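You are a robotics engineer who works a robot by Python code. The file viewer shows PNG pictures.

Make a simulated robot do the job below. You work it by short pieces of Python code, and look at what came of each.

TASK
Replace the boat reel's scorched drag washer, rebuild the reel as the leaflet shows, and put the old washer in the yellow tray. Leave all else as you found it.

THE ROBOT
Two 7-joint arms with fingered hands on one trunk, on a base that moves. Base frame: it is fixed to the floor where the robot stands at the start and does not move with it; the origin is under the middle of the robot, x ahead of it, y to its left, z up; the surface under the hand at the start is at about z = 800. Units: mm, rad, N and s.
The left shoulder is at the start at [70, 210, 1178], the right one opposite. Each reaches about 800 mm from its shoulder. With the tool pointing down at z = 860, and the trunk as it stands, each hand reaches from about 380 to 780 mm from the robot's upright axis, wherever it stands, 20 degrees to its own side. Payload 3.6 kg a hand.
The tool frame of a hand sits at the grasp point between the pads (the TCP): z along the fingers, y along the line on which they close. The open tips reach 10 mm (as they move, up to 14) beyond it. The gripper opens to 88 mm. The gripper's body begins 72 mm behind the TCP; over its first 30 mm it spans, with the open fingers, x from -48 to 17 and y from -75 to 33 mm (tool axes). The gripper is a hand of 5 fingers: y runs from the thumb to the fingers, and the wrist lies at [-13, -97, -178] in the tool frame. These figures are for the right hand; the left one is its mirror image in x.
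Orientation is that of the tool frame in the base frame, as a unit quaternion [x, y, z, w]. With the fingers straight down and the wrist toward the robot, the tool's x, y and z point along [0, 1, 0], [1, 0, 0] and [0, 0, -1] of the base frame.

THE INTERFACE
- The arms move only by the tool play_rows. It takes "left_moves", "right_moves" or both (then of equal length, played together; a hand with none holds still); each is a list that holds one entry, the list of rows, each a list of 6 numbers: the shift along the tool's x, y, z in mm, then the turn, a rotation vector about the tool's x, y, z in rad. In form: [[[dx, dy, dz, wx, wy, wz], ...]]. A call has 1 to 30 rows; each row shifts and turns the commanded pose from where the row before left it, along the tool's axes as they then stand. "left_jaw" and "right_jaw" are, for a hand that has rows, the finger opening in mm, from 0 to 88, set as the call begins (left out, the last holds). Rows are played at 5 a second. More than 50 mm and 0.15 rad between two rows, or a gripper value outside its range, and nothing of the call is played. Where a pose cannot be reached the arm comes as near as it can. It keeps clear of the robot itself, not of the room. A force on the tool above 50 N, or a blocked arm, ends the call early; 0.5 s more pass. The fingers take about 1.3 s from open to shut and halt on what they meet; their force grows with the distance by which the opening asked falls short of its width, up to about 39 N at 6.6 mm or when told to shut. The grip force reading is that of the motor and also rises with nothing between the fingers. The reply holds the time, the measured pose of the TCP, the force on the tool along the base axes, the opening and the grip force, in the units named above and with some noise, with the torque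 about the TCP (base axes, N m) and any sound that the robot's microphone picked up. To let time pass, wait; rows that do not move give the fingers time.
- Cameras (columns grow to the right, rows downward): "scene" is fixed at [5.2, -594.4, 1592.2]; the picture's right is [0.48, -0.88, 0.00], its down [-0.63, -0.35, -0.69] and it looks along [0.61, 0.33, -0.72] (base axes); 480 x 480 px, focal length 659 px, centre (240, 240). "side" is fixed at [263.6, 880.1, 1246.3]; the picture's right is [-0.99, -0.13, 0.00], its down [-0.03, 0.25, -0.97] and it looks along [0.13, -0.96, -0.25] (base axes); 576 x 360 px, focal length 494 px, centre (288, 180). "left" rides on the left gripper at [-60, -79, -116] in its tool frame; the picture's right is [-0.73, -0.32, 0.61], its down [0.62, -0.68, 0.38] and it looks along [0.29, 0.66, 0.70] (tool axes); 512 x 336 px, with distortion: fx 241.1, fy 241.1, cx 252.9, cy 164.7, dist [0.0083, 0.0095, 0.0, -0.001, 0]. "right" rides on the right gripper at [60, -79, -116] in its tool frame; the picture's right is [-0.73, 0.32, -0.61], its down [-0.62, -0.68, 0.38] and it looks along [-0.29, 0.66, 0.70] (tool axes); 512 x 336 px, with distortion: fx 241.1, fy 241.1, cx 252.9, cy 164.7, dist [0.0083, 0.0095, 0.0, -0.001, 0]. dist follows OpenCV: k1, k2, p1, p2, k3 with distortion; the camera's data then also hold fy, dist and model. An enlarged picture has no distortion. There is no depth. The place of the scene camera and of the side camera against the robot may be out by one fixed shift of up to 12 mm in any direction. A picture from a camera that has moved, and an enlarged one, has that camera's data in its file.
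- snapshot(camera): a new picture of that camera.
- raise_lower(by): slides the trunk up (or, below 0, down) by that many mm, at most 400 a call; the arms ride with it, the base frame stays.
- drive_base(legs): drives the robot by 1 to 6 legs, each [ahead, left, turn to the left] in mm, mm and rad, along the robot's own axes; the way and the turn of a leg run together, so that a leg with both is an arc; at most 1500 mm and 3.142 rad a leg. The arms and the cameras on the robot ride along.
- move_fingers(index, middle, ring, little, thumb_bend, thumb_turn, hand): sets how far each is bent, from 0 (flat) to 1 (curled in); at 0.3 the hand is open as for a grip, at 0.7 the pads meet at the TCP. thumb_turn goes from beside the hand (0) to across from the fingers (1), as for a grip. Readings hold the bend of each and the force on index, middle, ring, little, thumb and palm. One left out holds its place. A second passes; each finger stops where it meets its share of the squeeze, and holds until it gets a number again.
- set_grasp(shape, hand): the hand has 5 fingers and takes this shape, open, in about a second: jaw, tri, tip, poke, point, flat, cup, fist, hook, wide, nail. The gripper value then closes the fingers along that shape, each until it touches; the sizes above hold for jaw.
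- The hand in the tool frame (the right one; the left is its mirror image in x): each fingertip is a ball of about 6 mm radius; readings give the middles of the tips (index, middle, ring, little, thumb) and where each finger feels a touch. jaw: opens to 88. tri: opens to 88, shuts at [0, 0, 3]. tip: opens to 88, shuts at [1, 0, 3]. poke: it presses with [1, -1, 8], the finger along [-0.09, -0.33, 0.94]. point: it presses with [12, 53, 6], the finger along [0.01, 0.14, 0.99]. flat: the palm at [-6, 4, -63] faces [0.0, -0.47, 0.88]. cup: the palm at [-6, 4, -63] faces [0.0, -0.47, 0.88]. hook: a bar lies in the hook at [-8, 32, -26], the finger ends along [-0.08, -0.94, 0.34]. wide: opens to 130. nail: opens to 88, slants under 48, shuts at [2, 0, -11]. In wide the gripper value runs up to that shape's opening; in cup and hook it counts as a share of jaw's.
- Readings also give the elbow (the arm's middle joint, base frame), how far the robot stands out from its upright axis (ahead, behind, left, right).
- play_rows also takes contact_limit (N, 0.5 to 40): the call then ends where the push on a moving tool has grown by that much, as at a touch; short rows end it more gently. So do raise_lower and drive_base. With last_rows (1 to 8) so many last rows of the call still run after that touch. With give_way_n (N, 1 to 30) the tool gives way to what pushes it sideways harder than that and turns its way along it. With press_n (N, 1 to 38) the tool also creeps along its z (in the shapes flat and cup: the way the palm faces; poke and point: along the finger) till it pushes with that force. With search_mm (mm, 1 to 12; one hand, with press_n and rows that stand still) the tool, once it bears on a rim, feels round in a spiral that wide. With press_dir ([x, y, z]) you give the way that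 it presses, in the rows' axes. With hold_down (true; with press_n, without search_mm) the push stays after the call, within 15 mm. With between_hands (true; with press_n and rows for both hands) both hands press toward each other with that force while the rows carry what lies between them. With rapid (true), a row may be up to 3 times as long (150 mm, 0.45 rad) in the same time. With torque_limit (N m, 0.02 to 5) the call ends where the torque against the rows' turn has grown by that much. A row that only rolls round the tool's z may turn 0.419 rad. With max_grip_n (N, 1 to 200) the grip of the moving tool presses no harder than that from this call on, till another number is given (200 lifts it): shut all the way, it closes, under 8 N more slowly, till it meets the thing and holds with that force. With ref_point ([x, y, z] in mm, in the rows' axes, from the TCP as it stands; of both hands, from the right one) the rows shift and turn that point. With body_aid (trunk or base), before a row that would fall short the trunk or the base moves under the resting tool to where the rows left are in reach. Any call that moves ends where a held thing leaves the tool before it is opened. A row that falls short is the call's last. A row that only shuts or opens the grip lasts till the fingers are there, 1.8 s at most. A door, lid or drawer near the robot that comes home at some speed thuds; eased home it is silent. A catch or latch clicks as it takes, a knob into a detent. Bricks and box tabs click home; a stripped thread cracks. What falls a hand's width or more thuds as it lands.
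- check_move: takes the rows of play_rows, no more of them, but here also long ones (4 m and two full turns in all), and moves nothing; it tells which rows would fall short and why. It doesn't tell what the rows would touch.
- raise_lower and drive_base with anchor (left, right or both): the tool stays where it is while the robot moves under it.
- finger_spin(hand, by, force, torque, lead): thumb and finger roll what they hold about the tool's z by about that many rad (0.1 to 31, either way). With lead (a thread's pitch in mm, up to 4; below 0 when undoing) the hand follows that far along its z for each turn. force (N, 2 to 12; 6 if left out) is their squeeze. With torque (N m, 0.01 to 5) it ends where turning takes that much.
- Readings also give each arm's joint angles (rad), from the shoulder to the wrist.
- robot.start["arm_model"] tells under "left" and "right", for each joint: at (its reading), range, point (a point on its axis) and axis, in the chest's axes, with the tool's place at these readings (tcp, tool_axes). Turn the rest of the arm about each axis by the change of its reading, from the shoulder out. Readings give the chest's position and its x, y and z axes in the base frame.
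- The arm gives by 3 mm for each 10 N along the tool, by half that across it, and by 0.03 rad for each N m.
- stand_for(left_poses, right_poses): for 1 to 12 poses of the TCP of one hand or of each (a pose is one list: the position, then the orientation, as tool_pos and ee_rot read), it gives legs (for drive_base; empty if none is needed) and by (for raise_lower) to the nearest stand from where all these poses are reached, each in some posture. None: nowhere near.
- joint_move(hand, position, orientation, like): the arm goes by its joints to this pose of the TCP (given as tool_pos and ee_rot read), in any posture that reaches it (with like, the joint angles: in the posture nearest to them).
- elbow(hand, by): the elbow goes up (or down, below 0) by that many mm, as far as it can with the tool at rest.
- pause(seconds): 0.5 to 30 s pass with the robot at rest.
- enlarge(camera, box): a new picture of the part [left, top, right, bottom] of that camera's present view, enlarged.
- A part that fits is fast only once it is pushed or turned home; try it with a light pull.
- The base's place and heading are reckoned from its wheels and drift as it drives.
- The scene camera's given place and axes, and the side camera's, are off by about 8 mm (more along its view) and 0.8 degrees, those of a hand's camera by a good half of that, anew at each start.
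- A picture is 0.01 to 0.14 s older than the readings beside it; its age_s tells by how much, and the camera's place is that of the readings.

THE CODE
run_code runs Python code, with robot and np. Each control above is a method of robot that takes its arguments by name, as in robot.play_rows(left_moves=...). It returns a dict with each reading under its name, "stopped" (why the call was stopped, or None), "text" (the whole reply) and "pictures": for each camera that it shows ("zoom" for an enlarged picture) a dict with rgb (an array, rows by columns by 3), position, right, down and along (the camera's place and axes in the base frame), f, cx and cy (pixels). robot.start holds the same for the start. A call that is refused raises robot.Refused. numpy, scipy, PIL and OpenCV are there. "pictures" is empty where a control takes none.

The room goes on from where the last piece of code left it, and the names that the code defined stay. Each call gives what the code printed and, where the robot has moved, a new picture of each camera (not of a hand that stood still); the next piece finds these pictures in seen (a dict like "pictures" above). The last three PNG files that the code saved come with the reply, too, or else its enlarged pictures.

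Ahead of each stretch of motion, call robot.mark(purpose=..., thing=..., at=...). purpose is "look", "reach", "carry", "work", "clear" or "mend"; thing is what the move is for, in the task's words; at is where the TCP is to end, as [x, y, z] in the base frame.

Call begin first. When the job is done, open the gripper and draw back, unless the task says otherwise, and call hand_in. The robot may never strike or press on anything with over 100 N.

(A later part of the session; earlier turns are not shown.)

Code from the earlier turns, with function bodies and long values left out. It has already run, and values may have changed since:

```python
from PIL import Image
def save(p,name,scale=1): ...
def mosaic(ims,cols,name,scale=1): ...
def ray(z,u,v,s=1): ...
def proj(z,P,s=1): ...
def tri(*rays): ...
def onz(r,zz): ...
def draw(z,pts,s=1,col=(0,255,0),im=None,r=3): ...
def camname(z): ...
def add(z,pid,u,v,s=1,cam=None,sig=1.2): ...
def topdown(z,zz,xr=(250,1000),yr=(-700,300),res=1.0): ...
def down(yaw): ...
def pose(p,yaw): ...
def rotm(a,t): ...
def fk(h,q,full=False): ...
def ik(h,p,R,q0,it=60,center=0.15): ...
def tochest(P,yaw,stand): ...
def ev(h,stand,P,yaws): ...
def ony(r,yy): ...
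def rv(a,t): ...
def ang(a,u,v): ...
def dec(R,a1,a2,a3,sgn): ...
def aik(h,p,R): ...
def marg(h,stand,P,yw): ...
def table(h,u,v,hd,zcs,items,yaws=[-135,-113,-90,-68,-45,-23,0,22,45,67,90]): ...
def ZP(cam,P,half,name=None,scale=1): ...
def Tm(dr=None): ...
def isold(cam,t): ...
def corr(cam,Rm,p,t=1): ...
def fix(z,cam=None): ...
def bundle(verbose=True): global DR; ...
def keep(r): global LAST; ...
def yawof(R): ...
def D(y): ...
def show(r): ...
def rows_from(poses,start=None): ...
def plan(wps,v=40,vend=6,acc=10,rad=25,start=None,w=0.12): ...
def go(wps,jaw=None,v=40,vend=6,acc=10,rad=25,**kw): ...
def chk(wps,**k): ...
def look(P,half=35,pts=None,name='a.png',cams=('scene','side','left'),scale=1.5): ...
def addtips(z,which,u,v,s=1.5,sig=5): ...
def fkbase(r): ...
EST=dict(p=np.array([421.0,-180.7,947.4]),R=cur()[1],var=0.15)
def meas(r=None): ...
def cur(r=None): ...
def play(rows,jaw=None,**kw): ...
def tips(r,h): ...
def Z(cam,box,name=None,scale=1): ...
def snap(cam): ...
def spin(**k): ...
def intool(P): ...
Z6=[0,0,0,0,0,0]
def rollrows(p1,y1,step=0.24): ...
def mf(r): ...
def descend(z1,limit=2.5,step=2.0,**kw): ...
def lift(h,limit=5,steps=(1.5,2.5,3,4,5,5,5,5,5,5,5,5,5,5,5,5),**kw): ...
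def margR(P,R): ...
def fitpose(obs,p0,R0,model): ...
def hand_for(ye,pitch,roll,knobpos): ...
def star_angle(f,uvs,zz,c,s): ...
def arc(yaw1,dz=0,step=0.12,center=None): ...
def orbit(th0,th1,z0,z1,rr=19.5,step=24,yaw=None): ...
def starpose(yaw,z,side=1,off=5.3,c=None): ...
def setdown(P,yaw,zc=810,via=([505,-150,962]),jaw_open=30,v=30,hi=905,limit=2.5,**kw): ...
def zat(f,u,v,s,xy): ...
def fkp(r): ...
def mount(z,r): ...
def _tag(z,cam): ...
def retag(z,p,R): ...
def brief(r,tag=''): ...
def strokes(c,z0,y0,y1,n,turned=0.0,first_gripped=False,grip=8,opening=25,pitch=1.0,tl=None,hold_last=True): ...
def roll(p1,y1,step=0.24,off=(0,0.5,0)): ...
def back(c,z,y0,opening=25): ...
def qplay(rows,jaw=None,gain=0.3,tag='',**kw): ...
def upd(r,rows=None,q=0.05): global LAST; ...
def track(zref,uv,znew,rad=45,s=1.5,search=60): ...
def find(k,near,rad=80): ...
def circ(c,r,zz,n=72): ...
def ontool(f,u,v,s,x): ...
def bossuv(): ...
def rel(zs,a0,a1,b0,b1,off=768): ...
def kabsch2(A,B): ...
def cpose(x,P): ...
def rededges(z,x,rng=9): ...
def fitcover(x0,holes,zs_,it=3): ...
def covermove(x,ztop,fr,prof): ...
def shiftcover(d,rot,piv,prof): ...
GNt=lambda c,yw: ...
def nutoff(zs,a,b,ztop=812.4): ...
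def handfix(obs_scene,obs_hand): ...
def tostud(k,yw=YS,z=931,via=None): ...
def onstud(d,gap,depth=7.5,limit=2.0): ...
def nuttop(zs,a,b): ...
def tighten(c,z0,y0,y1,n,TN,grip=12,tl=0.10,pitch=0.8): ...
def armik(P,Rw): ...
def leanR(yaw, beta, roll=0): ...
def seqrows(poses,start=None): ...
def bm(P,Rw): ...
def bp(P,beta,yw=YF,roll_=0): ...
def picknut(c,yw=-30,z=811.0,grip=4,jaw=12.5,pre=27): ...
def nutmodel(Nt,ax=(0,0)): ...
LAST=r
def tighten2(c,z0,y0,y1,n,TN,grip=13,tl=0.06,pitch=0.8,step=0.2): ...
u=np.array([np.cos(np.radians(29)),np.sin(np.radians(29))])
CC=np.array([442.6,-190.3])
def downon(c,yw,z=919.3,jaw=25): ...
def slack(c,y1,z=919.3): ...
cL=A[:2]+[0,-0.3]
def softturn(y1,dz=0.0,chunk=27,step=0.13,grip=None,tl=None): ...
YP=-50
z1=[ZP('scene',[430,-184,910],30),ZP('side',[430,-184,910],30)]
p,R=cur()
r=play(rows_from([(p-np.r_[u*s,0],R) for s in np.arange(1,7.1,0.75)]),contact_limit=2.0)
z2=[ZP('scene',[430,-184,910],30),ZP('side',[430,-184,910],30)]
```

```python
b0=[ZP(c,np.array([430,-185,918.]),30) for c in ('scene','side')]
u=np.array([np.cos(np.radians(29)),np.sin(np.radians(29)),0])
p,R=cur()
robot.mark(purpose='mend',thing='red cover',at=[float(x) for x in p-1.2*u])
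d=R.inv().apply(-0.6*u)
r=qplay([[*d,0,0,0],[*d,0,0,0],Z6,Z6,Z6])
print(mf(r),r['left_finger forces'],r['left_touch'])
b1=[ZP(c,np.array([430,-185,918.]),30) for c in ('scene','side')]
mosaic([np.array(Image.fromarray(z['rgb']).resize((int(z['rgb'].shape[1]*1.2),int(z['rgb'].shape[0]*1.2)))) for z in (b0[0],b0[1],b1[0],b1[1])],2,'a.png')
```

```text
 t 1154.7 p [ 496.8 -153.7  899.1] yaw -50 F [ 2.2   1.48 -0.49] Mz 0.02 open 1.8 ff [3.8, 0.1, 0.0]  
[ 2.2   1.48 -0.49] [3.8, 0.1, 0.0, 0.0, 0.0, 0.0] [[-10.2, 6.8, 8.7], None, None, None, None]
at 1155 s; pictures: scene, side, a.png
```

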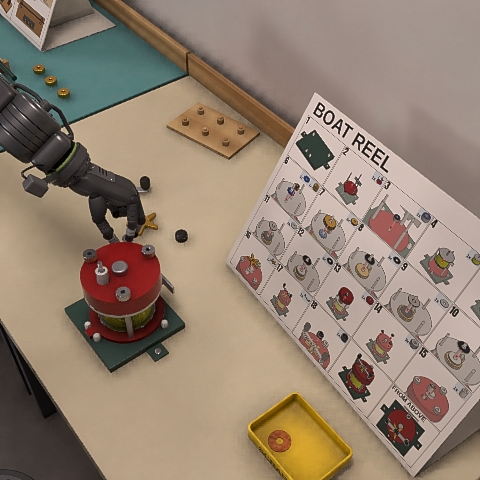

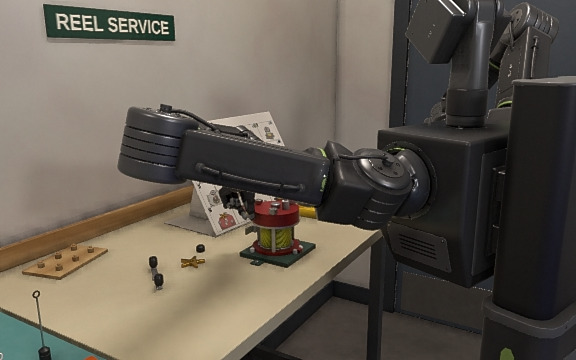

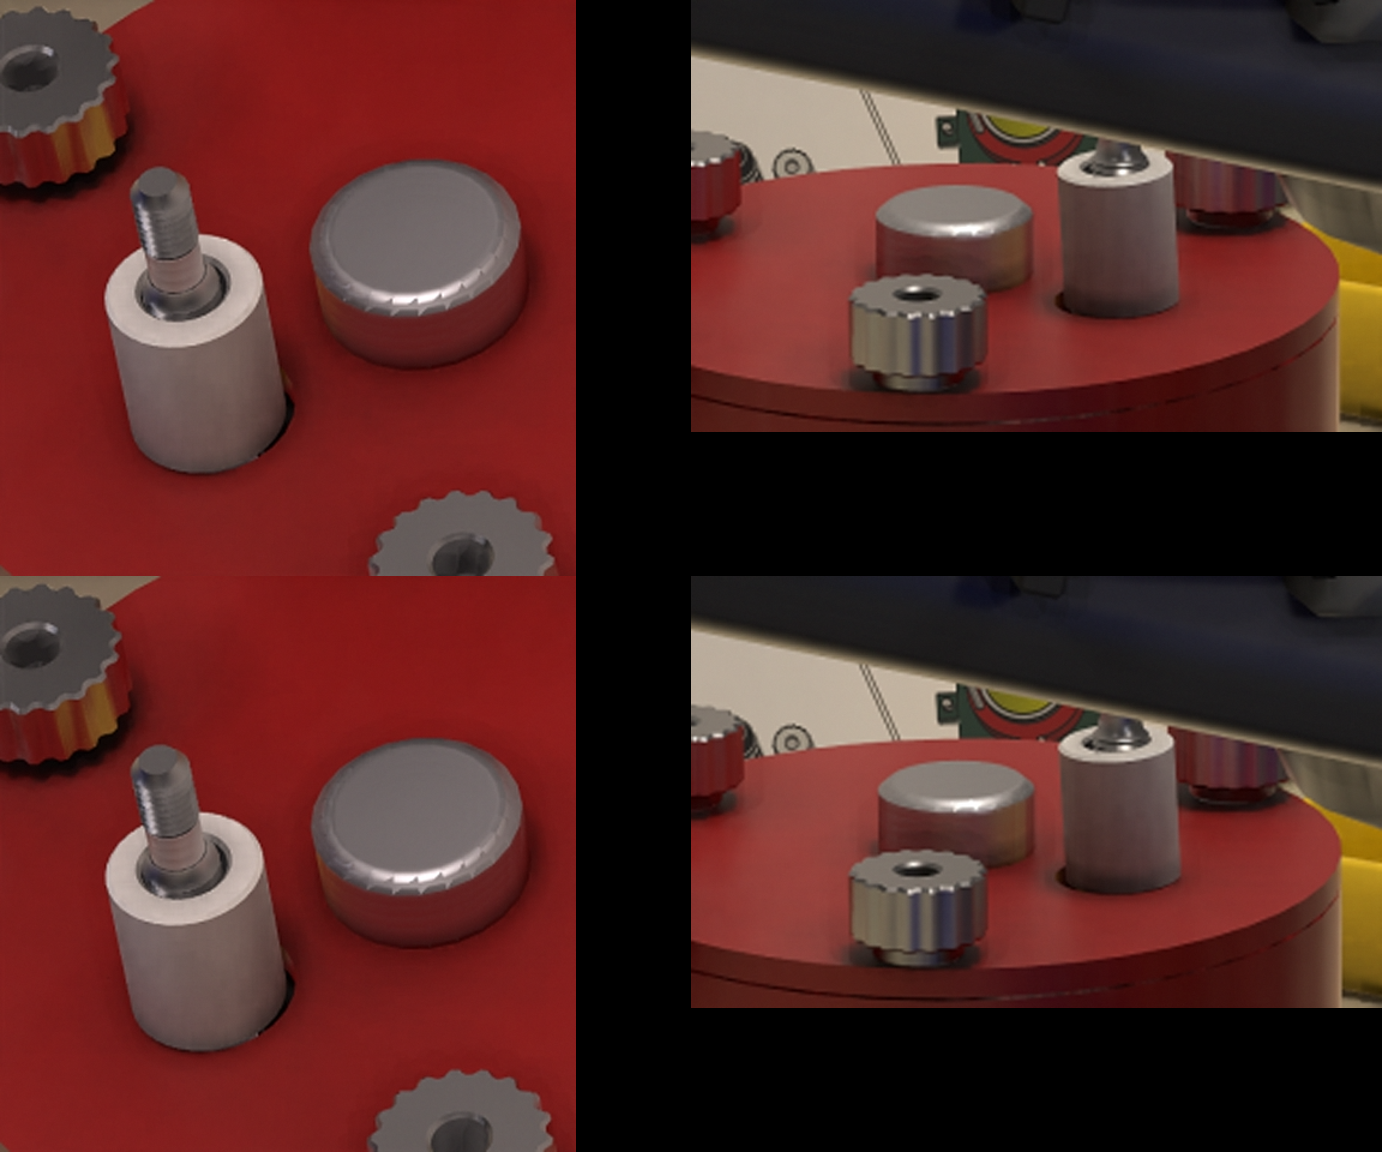

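```python
ims=[]
for cam,P in (('side',[388,-185,884.]),('side',[496,-196,884.]),('scene',[405,-150,884.]),('scene',[480,-230,884.]),('scene',[405,-228,884.])):
    z=ZP(cam,np.array(P),12);im=Image.fromarray(z['rgb']);im=im.resize((int(im.width*500/im.height),500));ims.append(np.array(im)[:, (im.width-500)//2:(im.width-500)//2+500])
mosaic(ims,3,'a.png')
```

```text
at 1155 s; pictures: a.png
```

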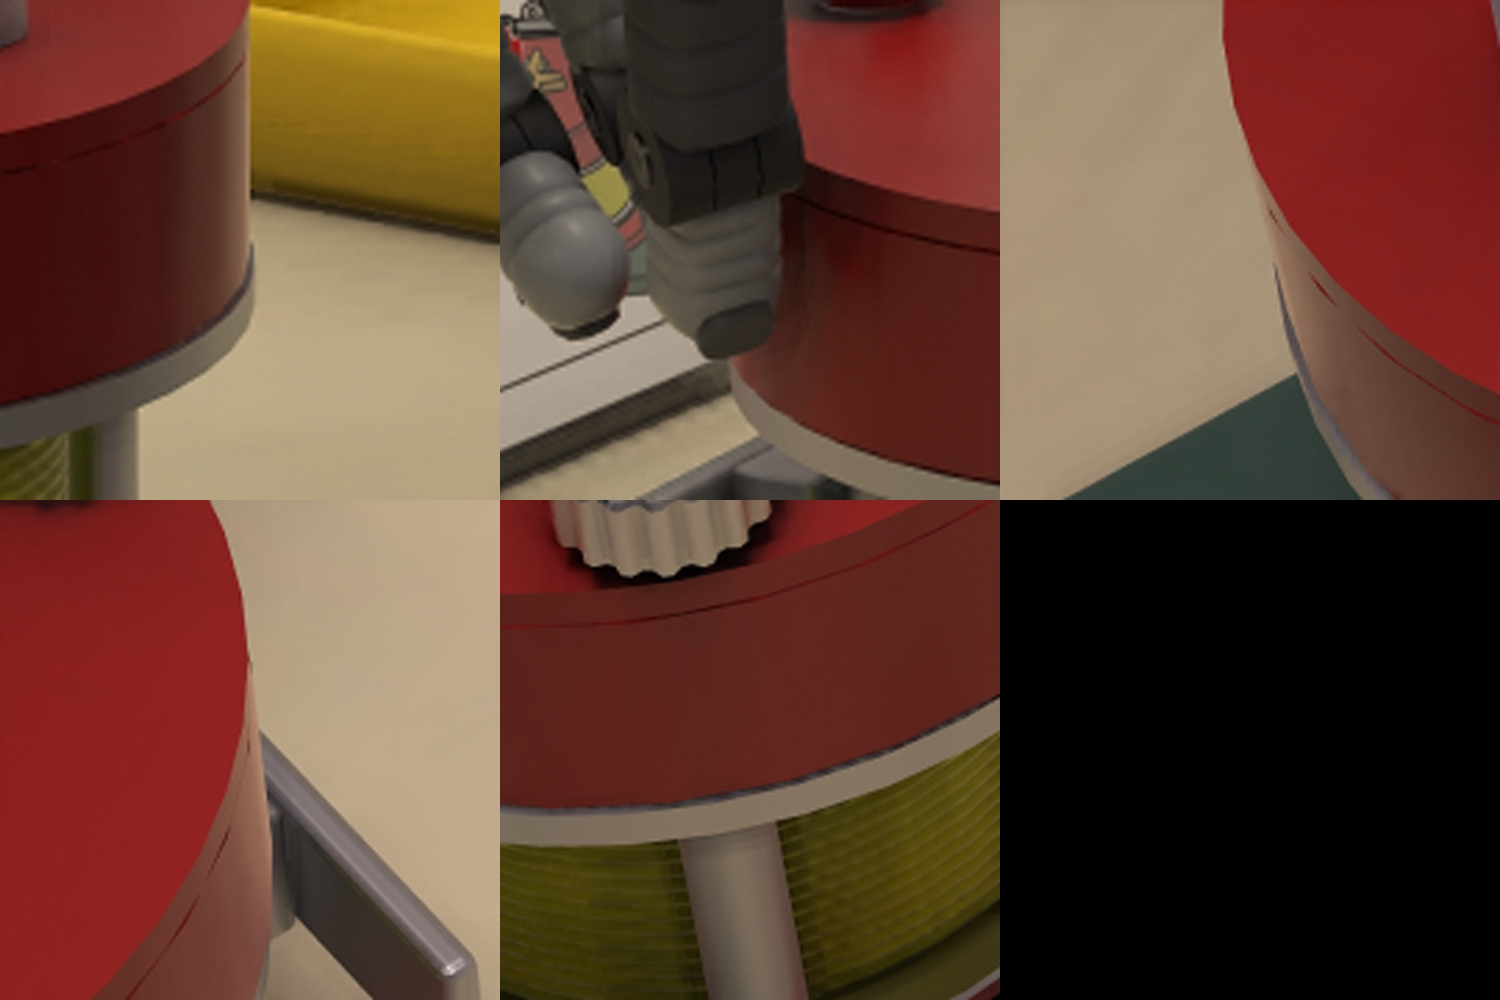

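```python
zs=[ZP(c,np.array([426,-205,918.]),45) for c in ('scene','side','left')]
pts=np.vstack([circ([442.6,-190.3,918.5],9.5) if False else np.array([[442.6,-190.3,918.5],[407.5,-222,919.6],[418.3,-180.6,944.45]])])
ims=[draw(fix(z),pts,2) for z in zs]
Image.fromarray(ims[0]).save('a.png');Image.fromarray(ims[1]).save('b.png');Image.fromarray(ims[2]).save('c.png')
```

```text
at 1155 s; pictures: a.png, b.png, c.png
```

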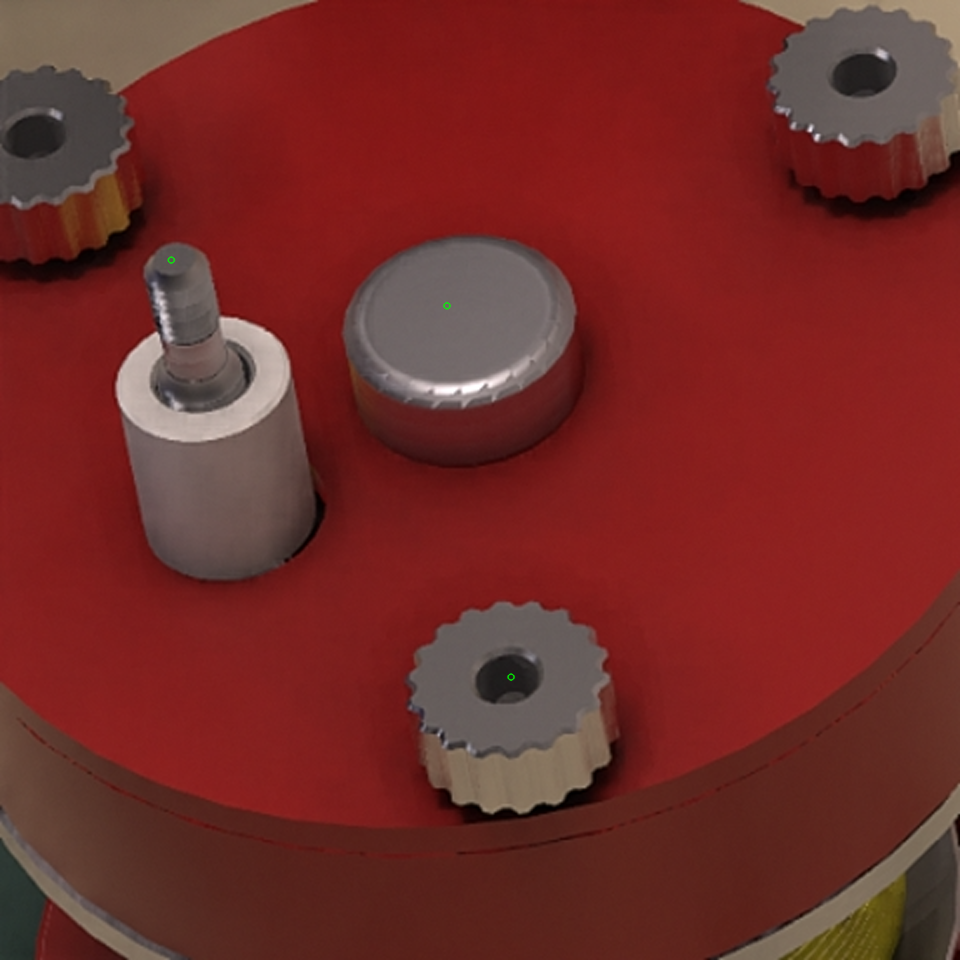

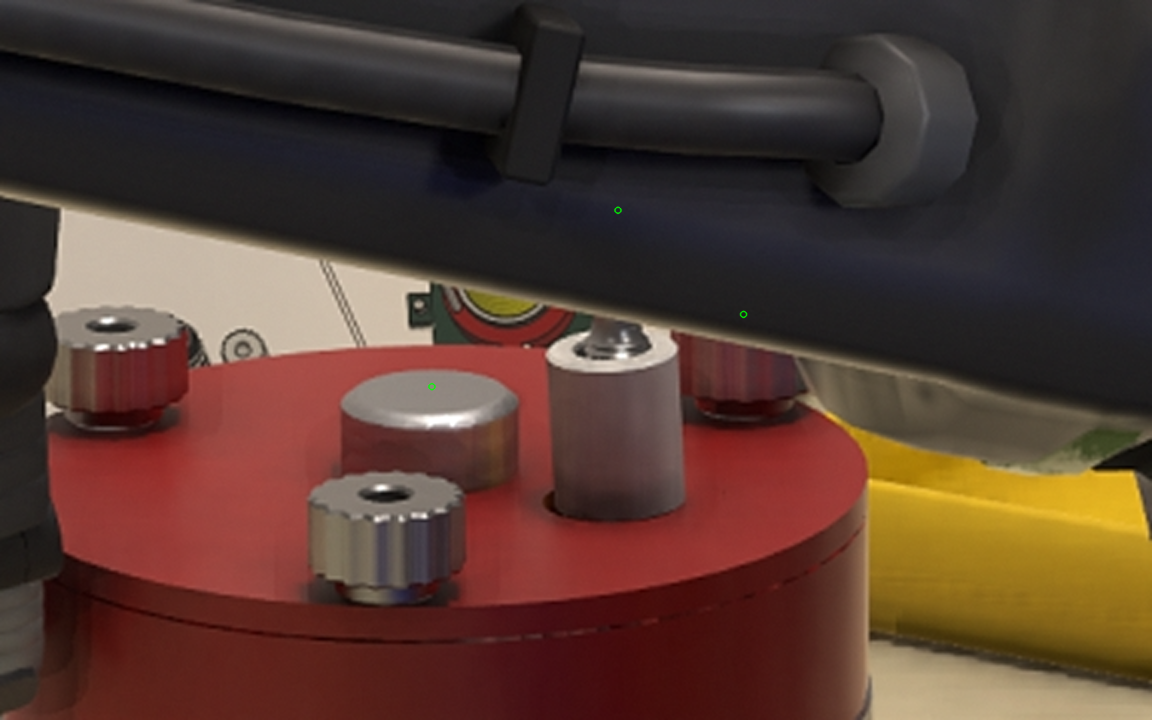

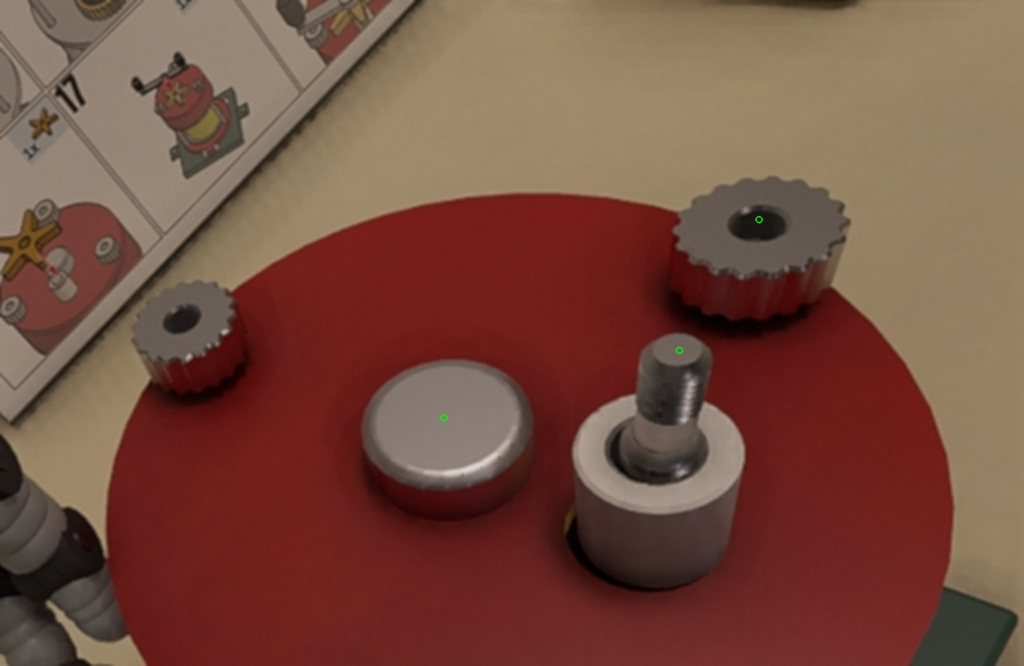

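```python
f0,f1,f2=[fix(z) for z in zs]
BO,e=tri(ray(f0,458,308,2),ray(f1,430,391,2),ray(f2,448,415,2));print(BO,e)
NR,e=tri(ray(f0,509,677,2),ray(f2,757,222,2));print(NR,e)
print(tri(ray(f0,174,259,2),ray(f2,679,351,2)))
v=(NR-BO)[:2];print(np.linalg.norm(v),np.degrees(np.arctan2(v[1],v[0])))
e1=np.r_[v/np.linalg.norm(v),0]
Tb=BO-17*e1;Fb=NR+13.7*e1;PM=(Tb+Fb)/2;PM[2]=919;print(PM)
p,R=cur()
for yw in (-130,-137):
    wps=[(p+6*u+[0,0,3],R),(p+6*u+[0,0,45],leanR(-65,8)),(np.array([455,-190,966.]),D(-110)),(np.r_[PM[:2],955],D(yw)),(PM,D(yw))]
    chk(wps)
```

```text
[ 442.72 -191.15  917.86] [0.43, 0.27, 0.57]
[ 407.59 -221.74  919.33] [0.05, 0.05]
(array([ 418.41, -180.67,  944.33]), [0.15, 0.15])
46.58379600498096 -138.9541646888907
[ 426.4  -205.36  919.  ]
17 every row is in reach
left fingertips at the last pose, as now bent (base frame): [[415.0, -208.0, 916.0], [425.0, -217.0, 917.0], [445.0, -215.0, 966.0], [452.0, -220.0, 972.0], [430.0, -201.0, 917.0]]
18 every row is in reach
left fingertips at the last pose, as now bent (base frame): [[415.0, -206.0, 916.0], [424.0, -217.0, 917.0], [444.0, -218.0, 966.0], [450.0, -223.0, 972.0], [431.0, -201.0, 917.0]]
at 1155 s; pictures: scene, side
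```

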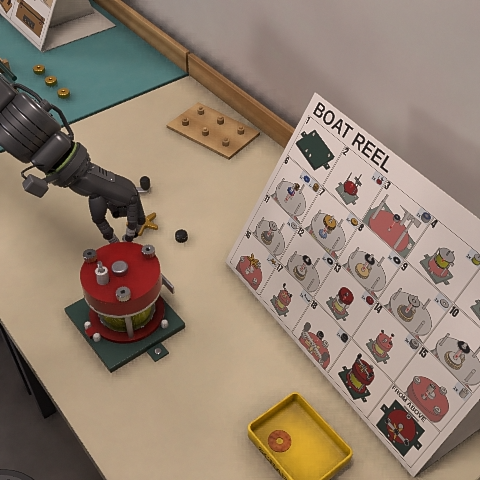

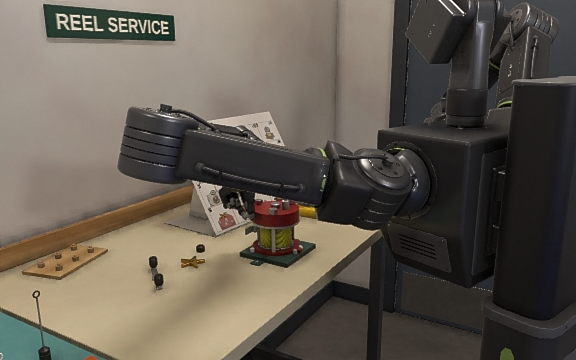

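```python
YP=-135
robot.mark(purpose='mend',thing='red cover',at=[float(x) for x in PM])
p,R=cur()
r=go([(p+6*u+[0,0,3],R),(p+6*u+[0,0,45],leanR(-65,8)),(np.array([455,-190,968.]),D(-112)),(np.r_[PM[:2],958],D(YP)),(np.r_[PM[:2],933],D(YP))],jaw=82,max_grip_n=6)
print(r['left_fingertips'],r['left_elbow'])
zs=look(np.array([426,-205,918.]),55,pts=[BO,NR],name='a.png')
```

```text
t 1158.9 stop: None | p [ 423.2 -205.9  932.4] yaw -134.8 tilt [-0.26 -0.02] F [-0.3, 0.0, -0.4] M [0.0, -0.01, -0.02] open 80.7 grip 0.0 ff [0.0, 0.0, 0.0, 0.0, 0.0, 0.1]
   tips [[-7.1, 44.9, 3.6], [7.8, 46.6, 3.5], [20.5, -6.1, -46.4], [30.2, -6.9, -51.4], [0.1, -46.8, 1.7]] q [1.911, 0.801, -1.792, 1.911, 2.169, -0.969, -0.637] chest z 1048.4
   * left joints allow a turn about the tool's z of: [1.047, -3.316]
   est [ 425.03 -205.59  932.74]
[[-7.1, 44.9, 3.6], [7.8, 46.6, 3.5], [20.5, -6.1, -46.4], [30.2, -6.9, -51.4], [0.1, -46.8, 1.7]] [550.8, 143.2, 1120.9]
at 1159 s; pictures: scene, left, side, a.png
```

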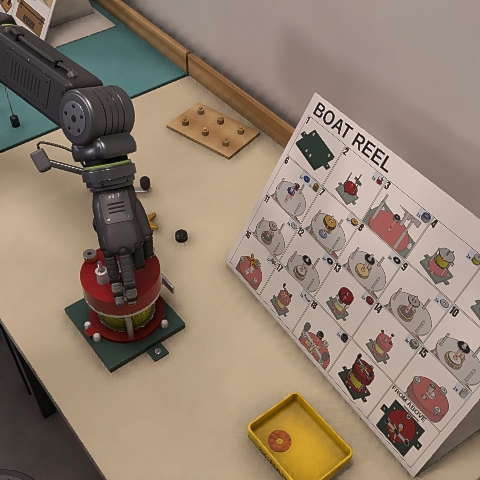

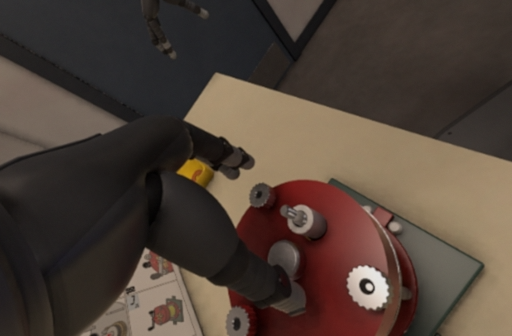

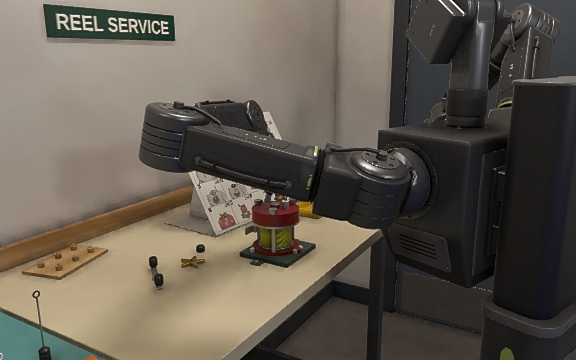

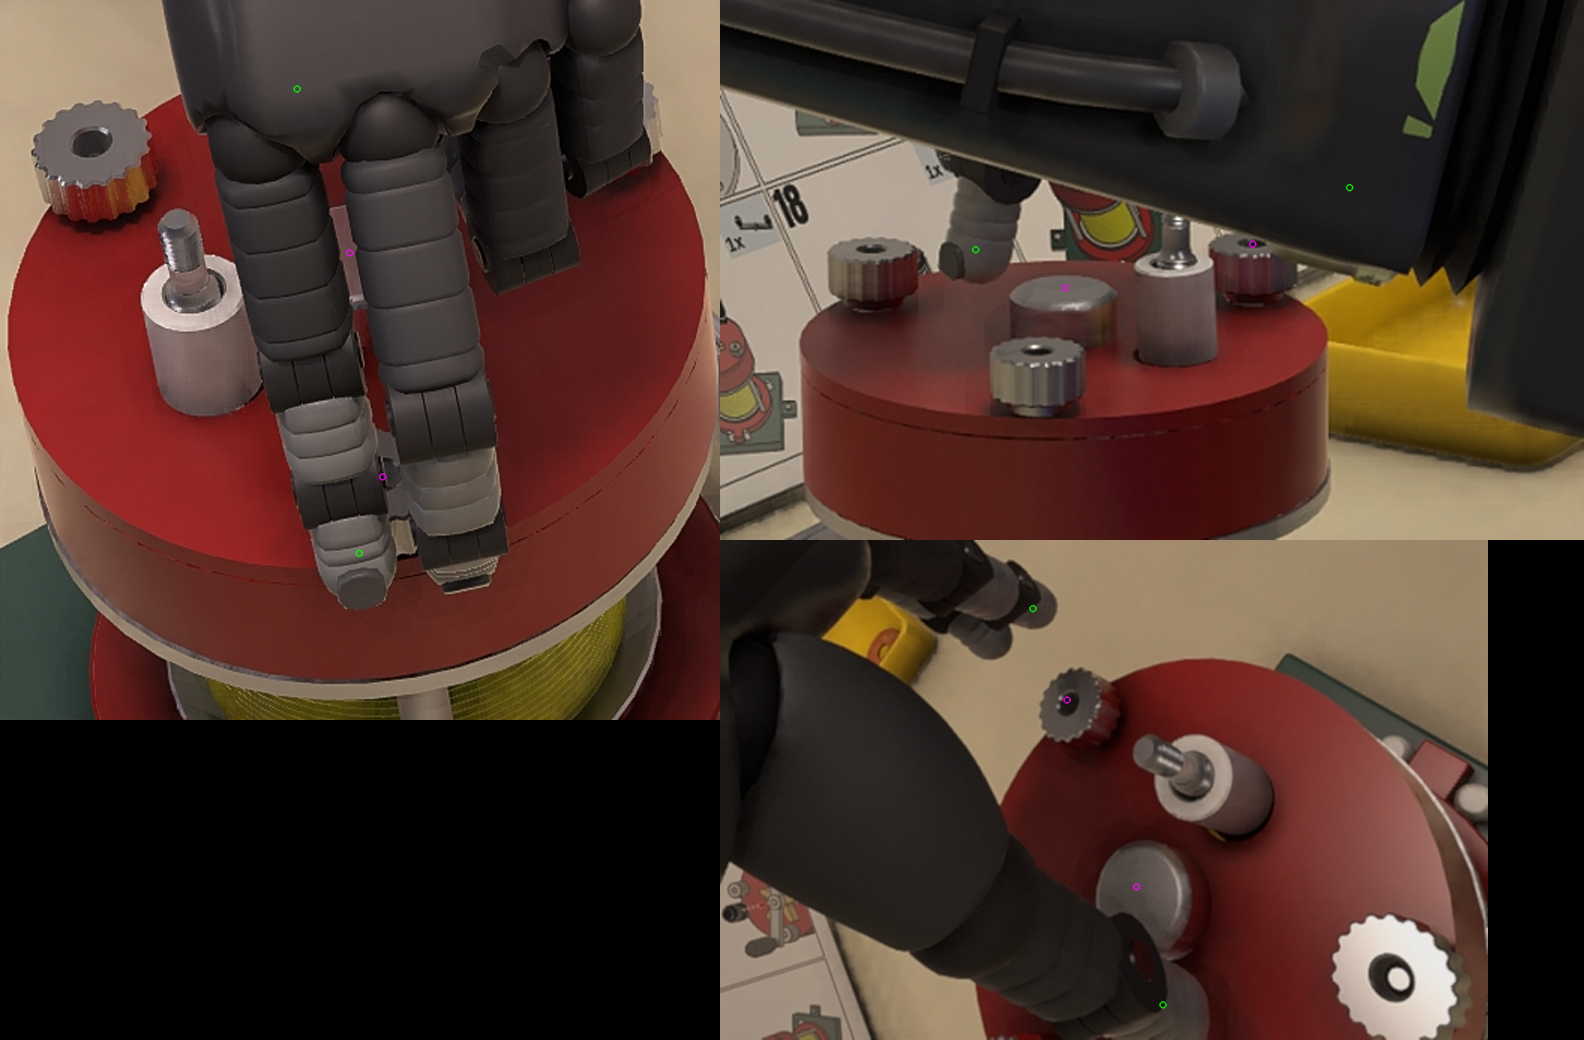

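```python
f2=fix(zs[2]);m,Rm=meas()
for nm,uv,zz in (('boss',(1144-720,890-540),918.2),('R',(1069-720,704-540),919.4),('shaft',(1146-720,751-540),944.4)):
    P=onz(ray(f2,*uv,1.5),zz);print(nm,P,Rm.inv().apply(P-m))
print(fkp(LAST),m,EST['p'])
```

```text
boss [ 442.84 -189.    918.2 ] [  2.08 -25.87  14.11]
R [ 408.59 -220.51  919.4 ] [-0.04 20.62 13.07]
shaft [ 419.84 -179.12  944.4 ] [-21.29 -16.6  -11.99]
[ 424.59 -204.51  934.5 ] [ 423.2 -205.9  932.4] [ 425.03 -205.59  932.74]
at 1159 s; pictures: none, as the robot has not moved
```

```python
rows=[[0.4,-2.2,4,0,0,0],[0.4,-2.0,4,0,0,0],[0,0,3,0,0,0],[0,0,2,0,0,0],[0,0,1.5,0,0,0]]
r=qplay(rows,jaw=76,contact_limit=2.5)
print(r['stopped'],r['left_fingertips'])
zs=look(np.array([426,-205,918.]),55,pts=[BO,NR],name='a.png')
```

```text
t 1160.6 p [ 427.6 -204.8  920.5] yaw -135 F [-0.2  0.6  0.5] Mz -0.01 open 77.9 ff [0.1, 0.0, 0.1]  
None [[-7.1, 39.4, 4.9], [6.9, 44.4, 3.9], [21.3, -6.0, -47.0], [30.2, -6.9, -51.4], [-0.2, -44.3, 3.5]]
at 1161 s; pictures: scene, left, side, a.png
```

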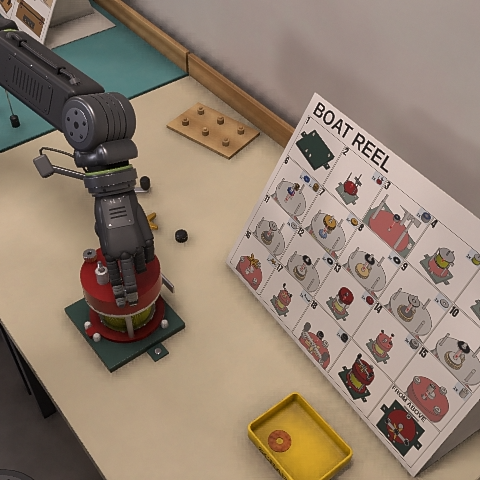

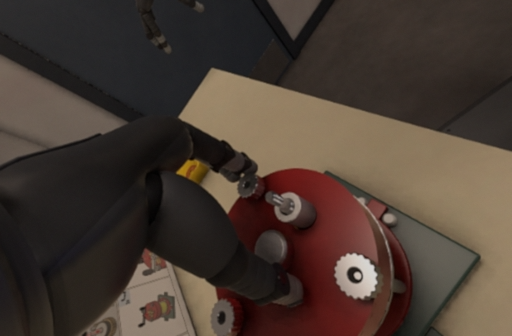

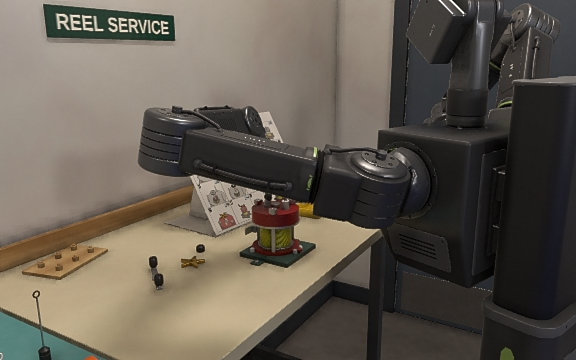

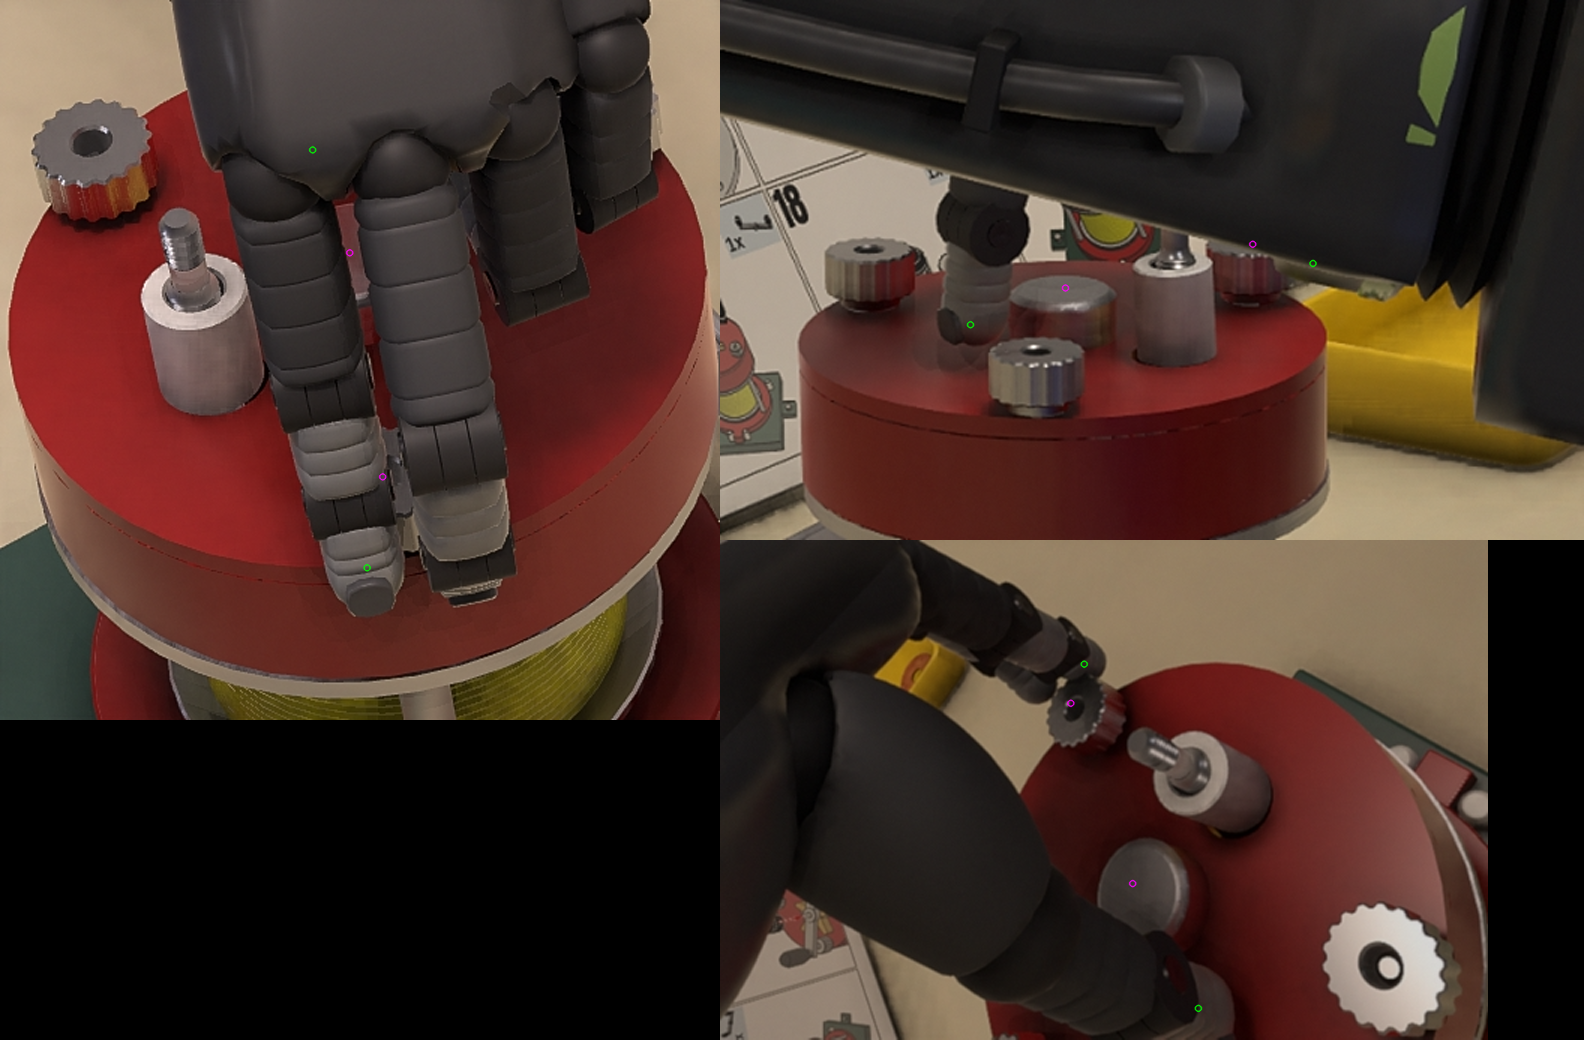

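```python
robot.mark(purpose='mend',thing='red cover',at=[float(x) for x in EST['p']])
r=qplay([Z6]*6,jaw=52,max_grip_n=6)
print(r['stopped'],r['left_fingertips'],r['left_touch'],r['left_grip_force'],[l for l in r['text'].split('\n') if 'sound' in l or 'heard' in l])
zs=look(np.array([420,-190,918.]),35,name='a.png')
```

```text
t 1166.7 p [ 428.  -204.8  920.7] yaw -134 F [ 0.72 -0.2  -0.12] Mz 0.08 open 60.0 ff [2.1, 4.4, 4.7]  
None [[-6.8, 39.2, 4.0], [6.4, 35.0, 3.6], [21.2, -3.9, -54.9], [31.0, -4.2, -59.6], [-0.3, -34.8, 1.9]] [[-4.9, 34.9, 3.1], [3.9, 33.1, 3.6], None, None, [-0.9, -30.2, 4.8]] 5.7 []
at 1167 s; pictures: scene, left, side, a.png
```

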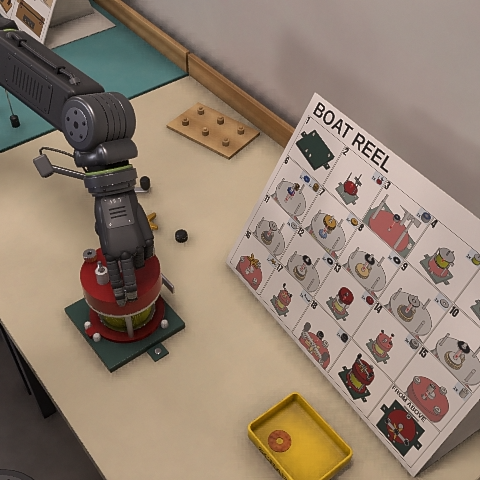

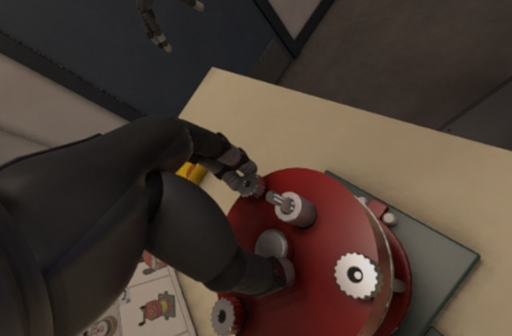

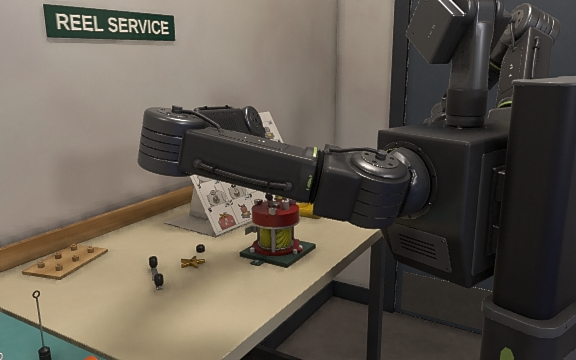

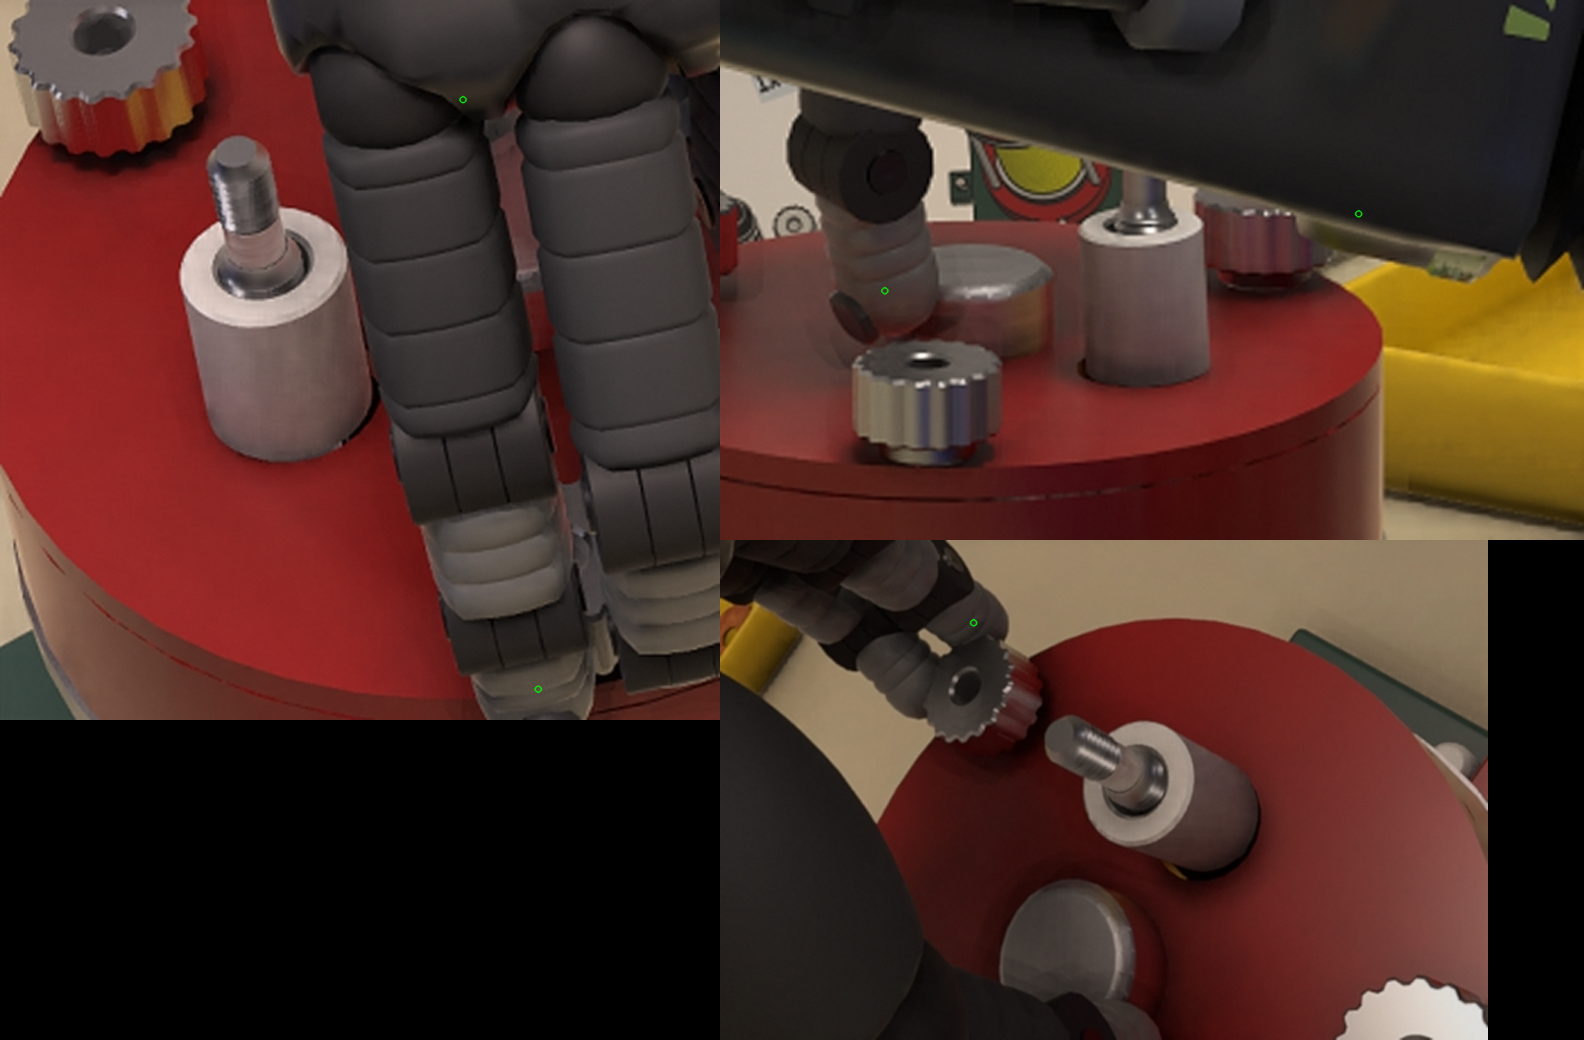

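```python
zA=[ZP(c,np.array([420,-184,915.]),16) for c in ('scene','side','left')]
r=qplay([Z6]*5,jaw=45,max_grip_n=13)
print(r['stopped'],r['left_fingertips'],r['left_touch'],r['left_grip_force'],[l for l in r['text'].split('\n') if 'sound' in l or 'heard' in l])
zB=[ZP(c,np.array([420,-184,915.]),16) for c in ('scene','side','left')]
def sq(z,n=480):
    im=Image.fromarray(z['rgb']);im=im.resize((int(im.width*n/im.height),n));return np.array(im)[:,(im.width-n)//2:(im.width-n)//2+n]
mosaic([sq(z) for z in zA+zB],3,'a.png')
```

```text
t 1175.0 p [ 428.8 -204.5  920.1] yaw -135 F [ 0.91 -0.22  1.75] Mz 0.14 open 56.2 ff [6.8, 8.1, 11.4]  
None [[-6.9, 38.6, 3.6], [8.4, 32.9, 2.7], [21.2, -3.9, -54.9], [31.0, -4.2, -59.6], [-0.6, -33.4, 3.3]] [[-4.4, 35.3, 3.3], [5.2, 30.8, 2.5], None, None, [-0.3, -29.6, 5.2]] 13.0 []
at 1175 s; pictures: scene, left, side, a.png
```

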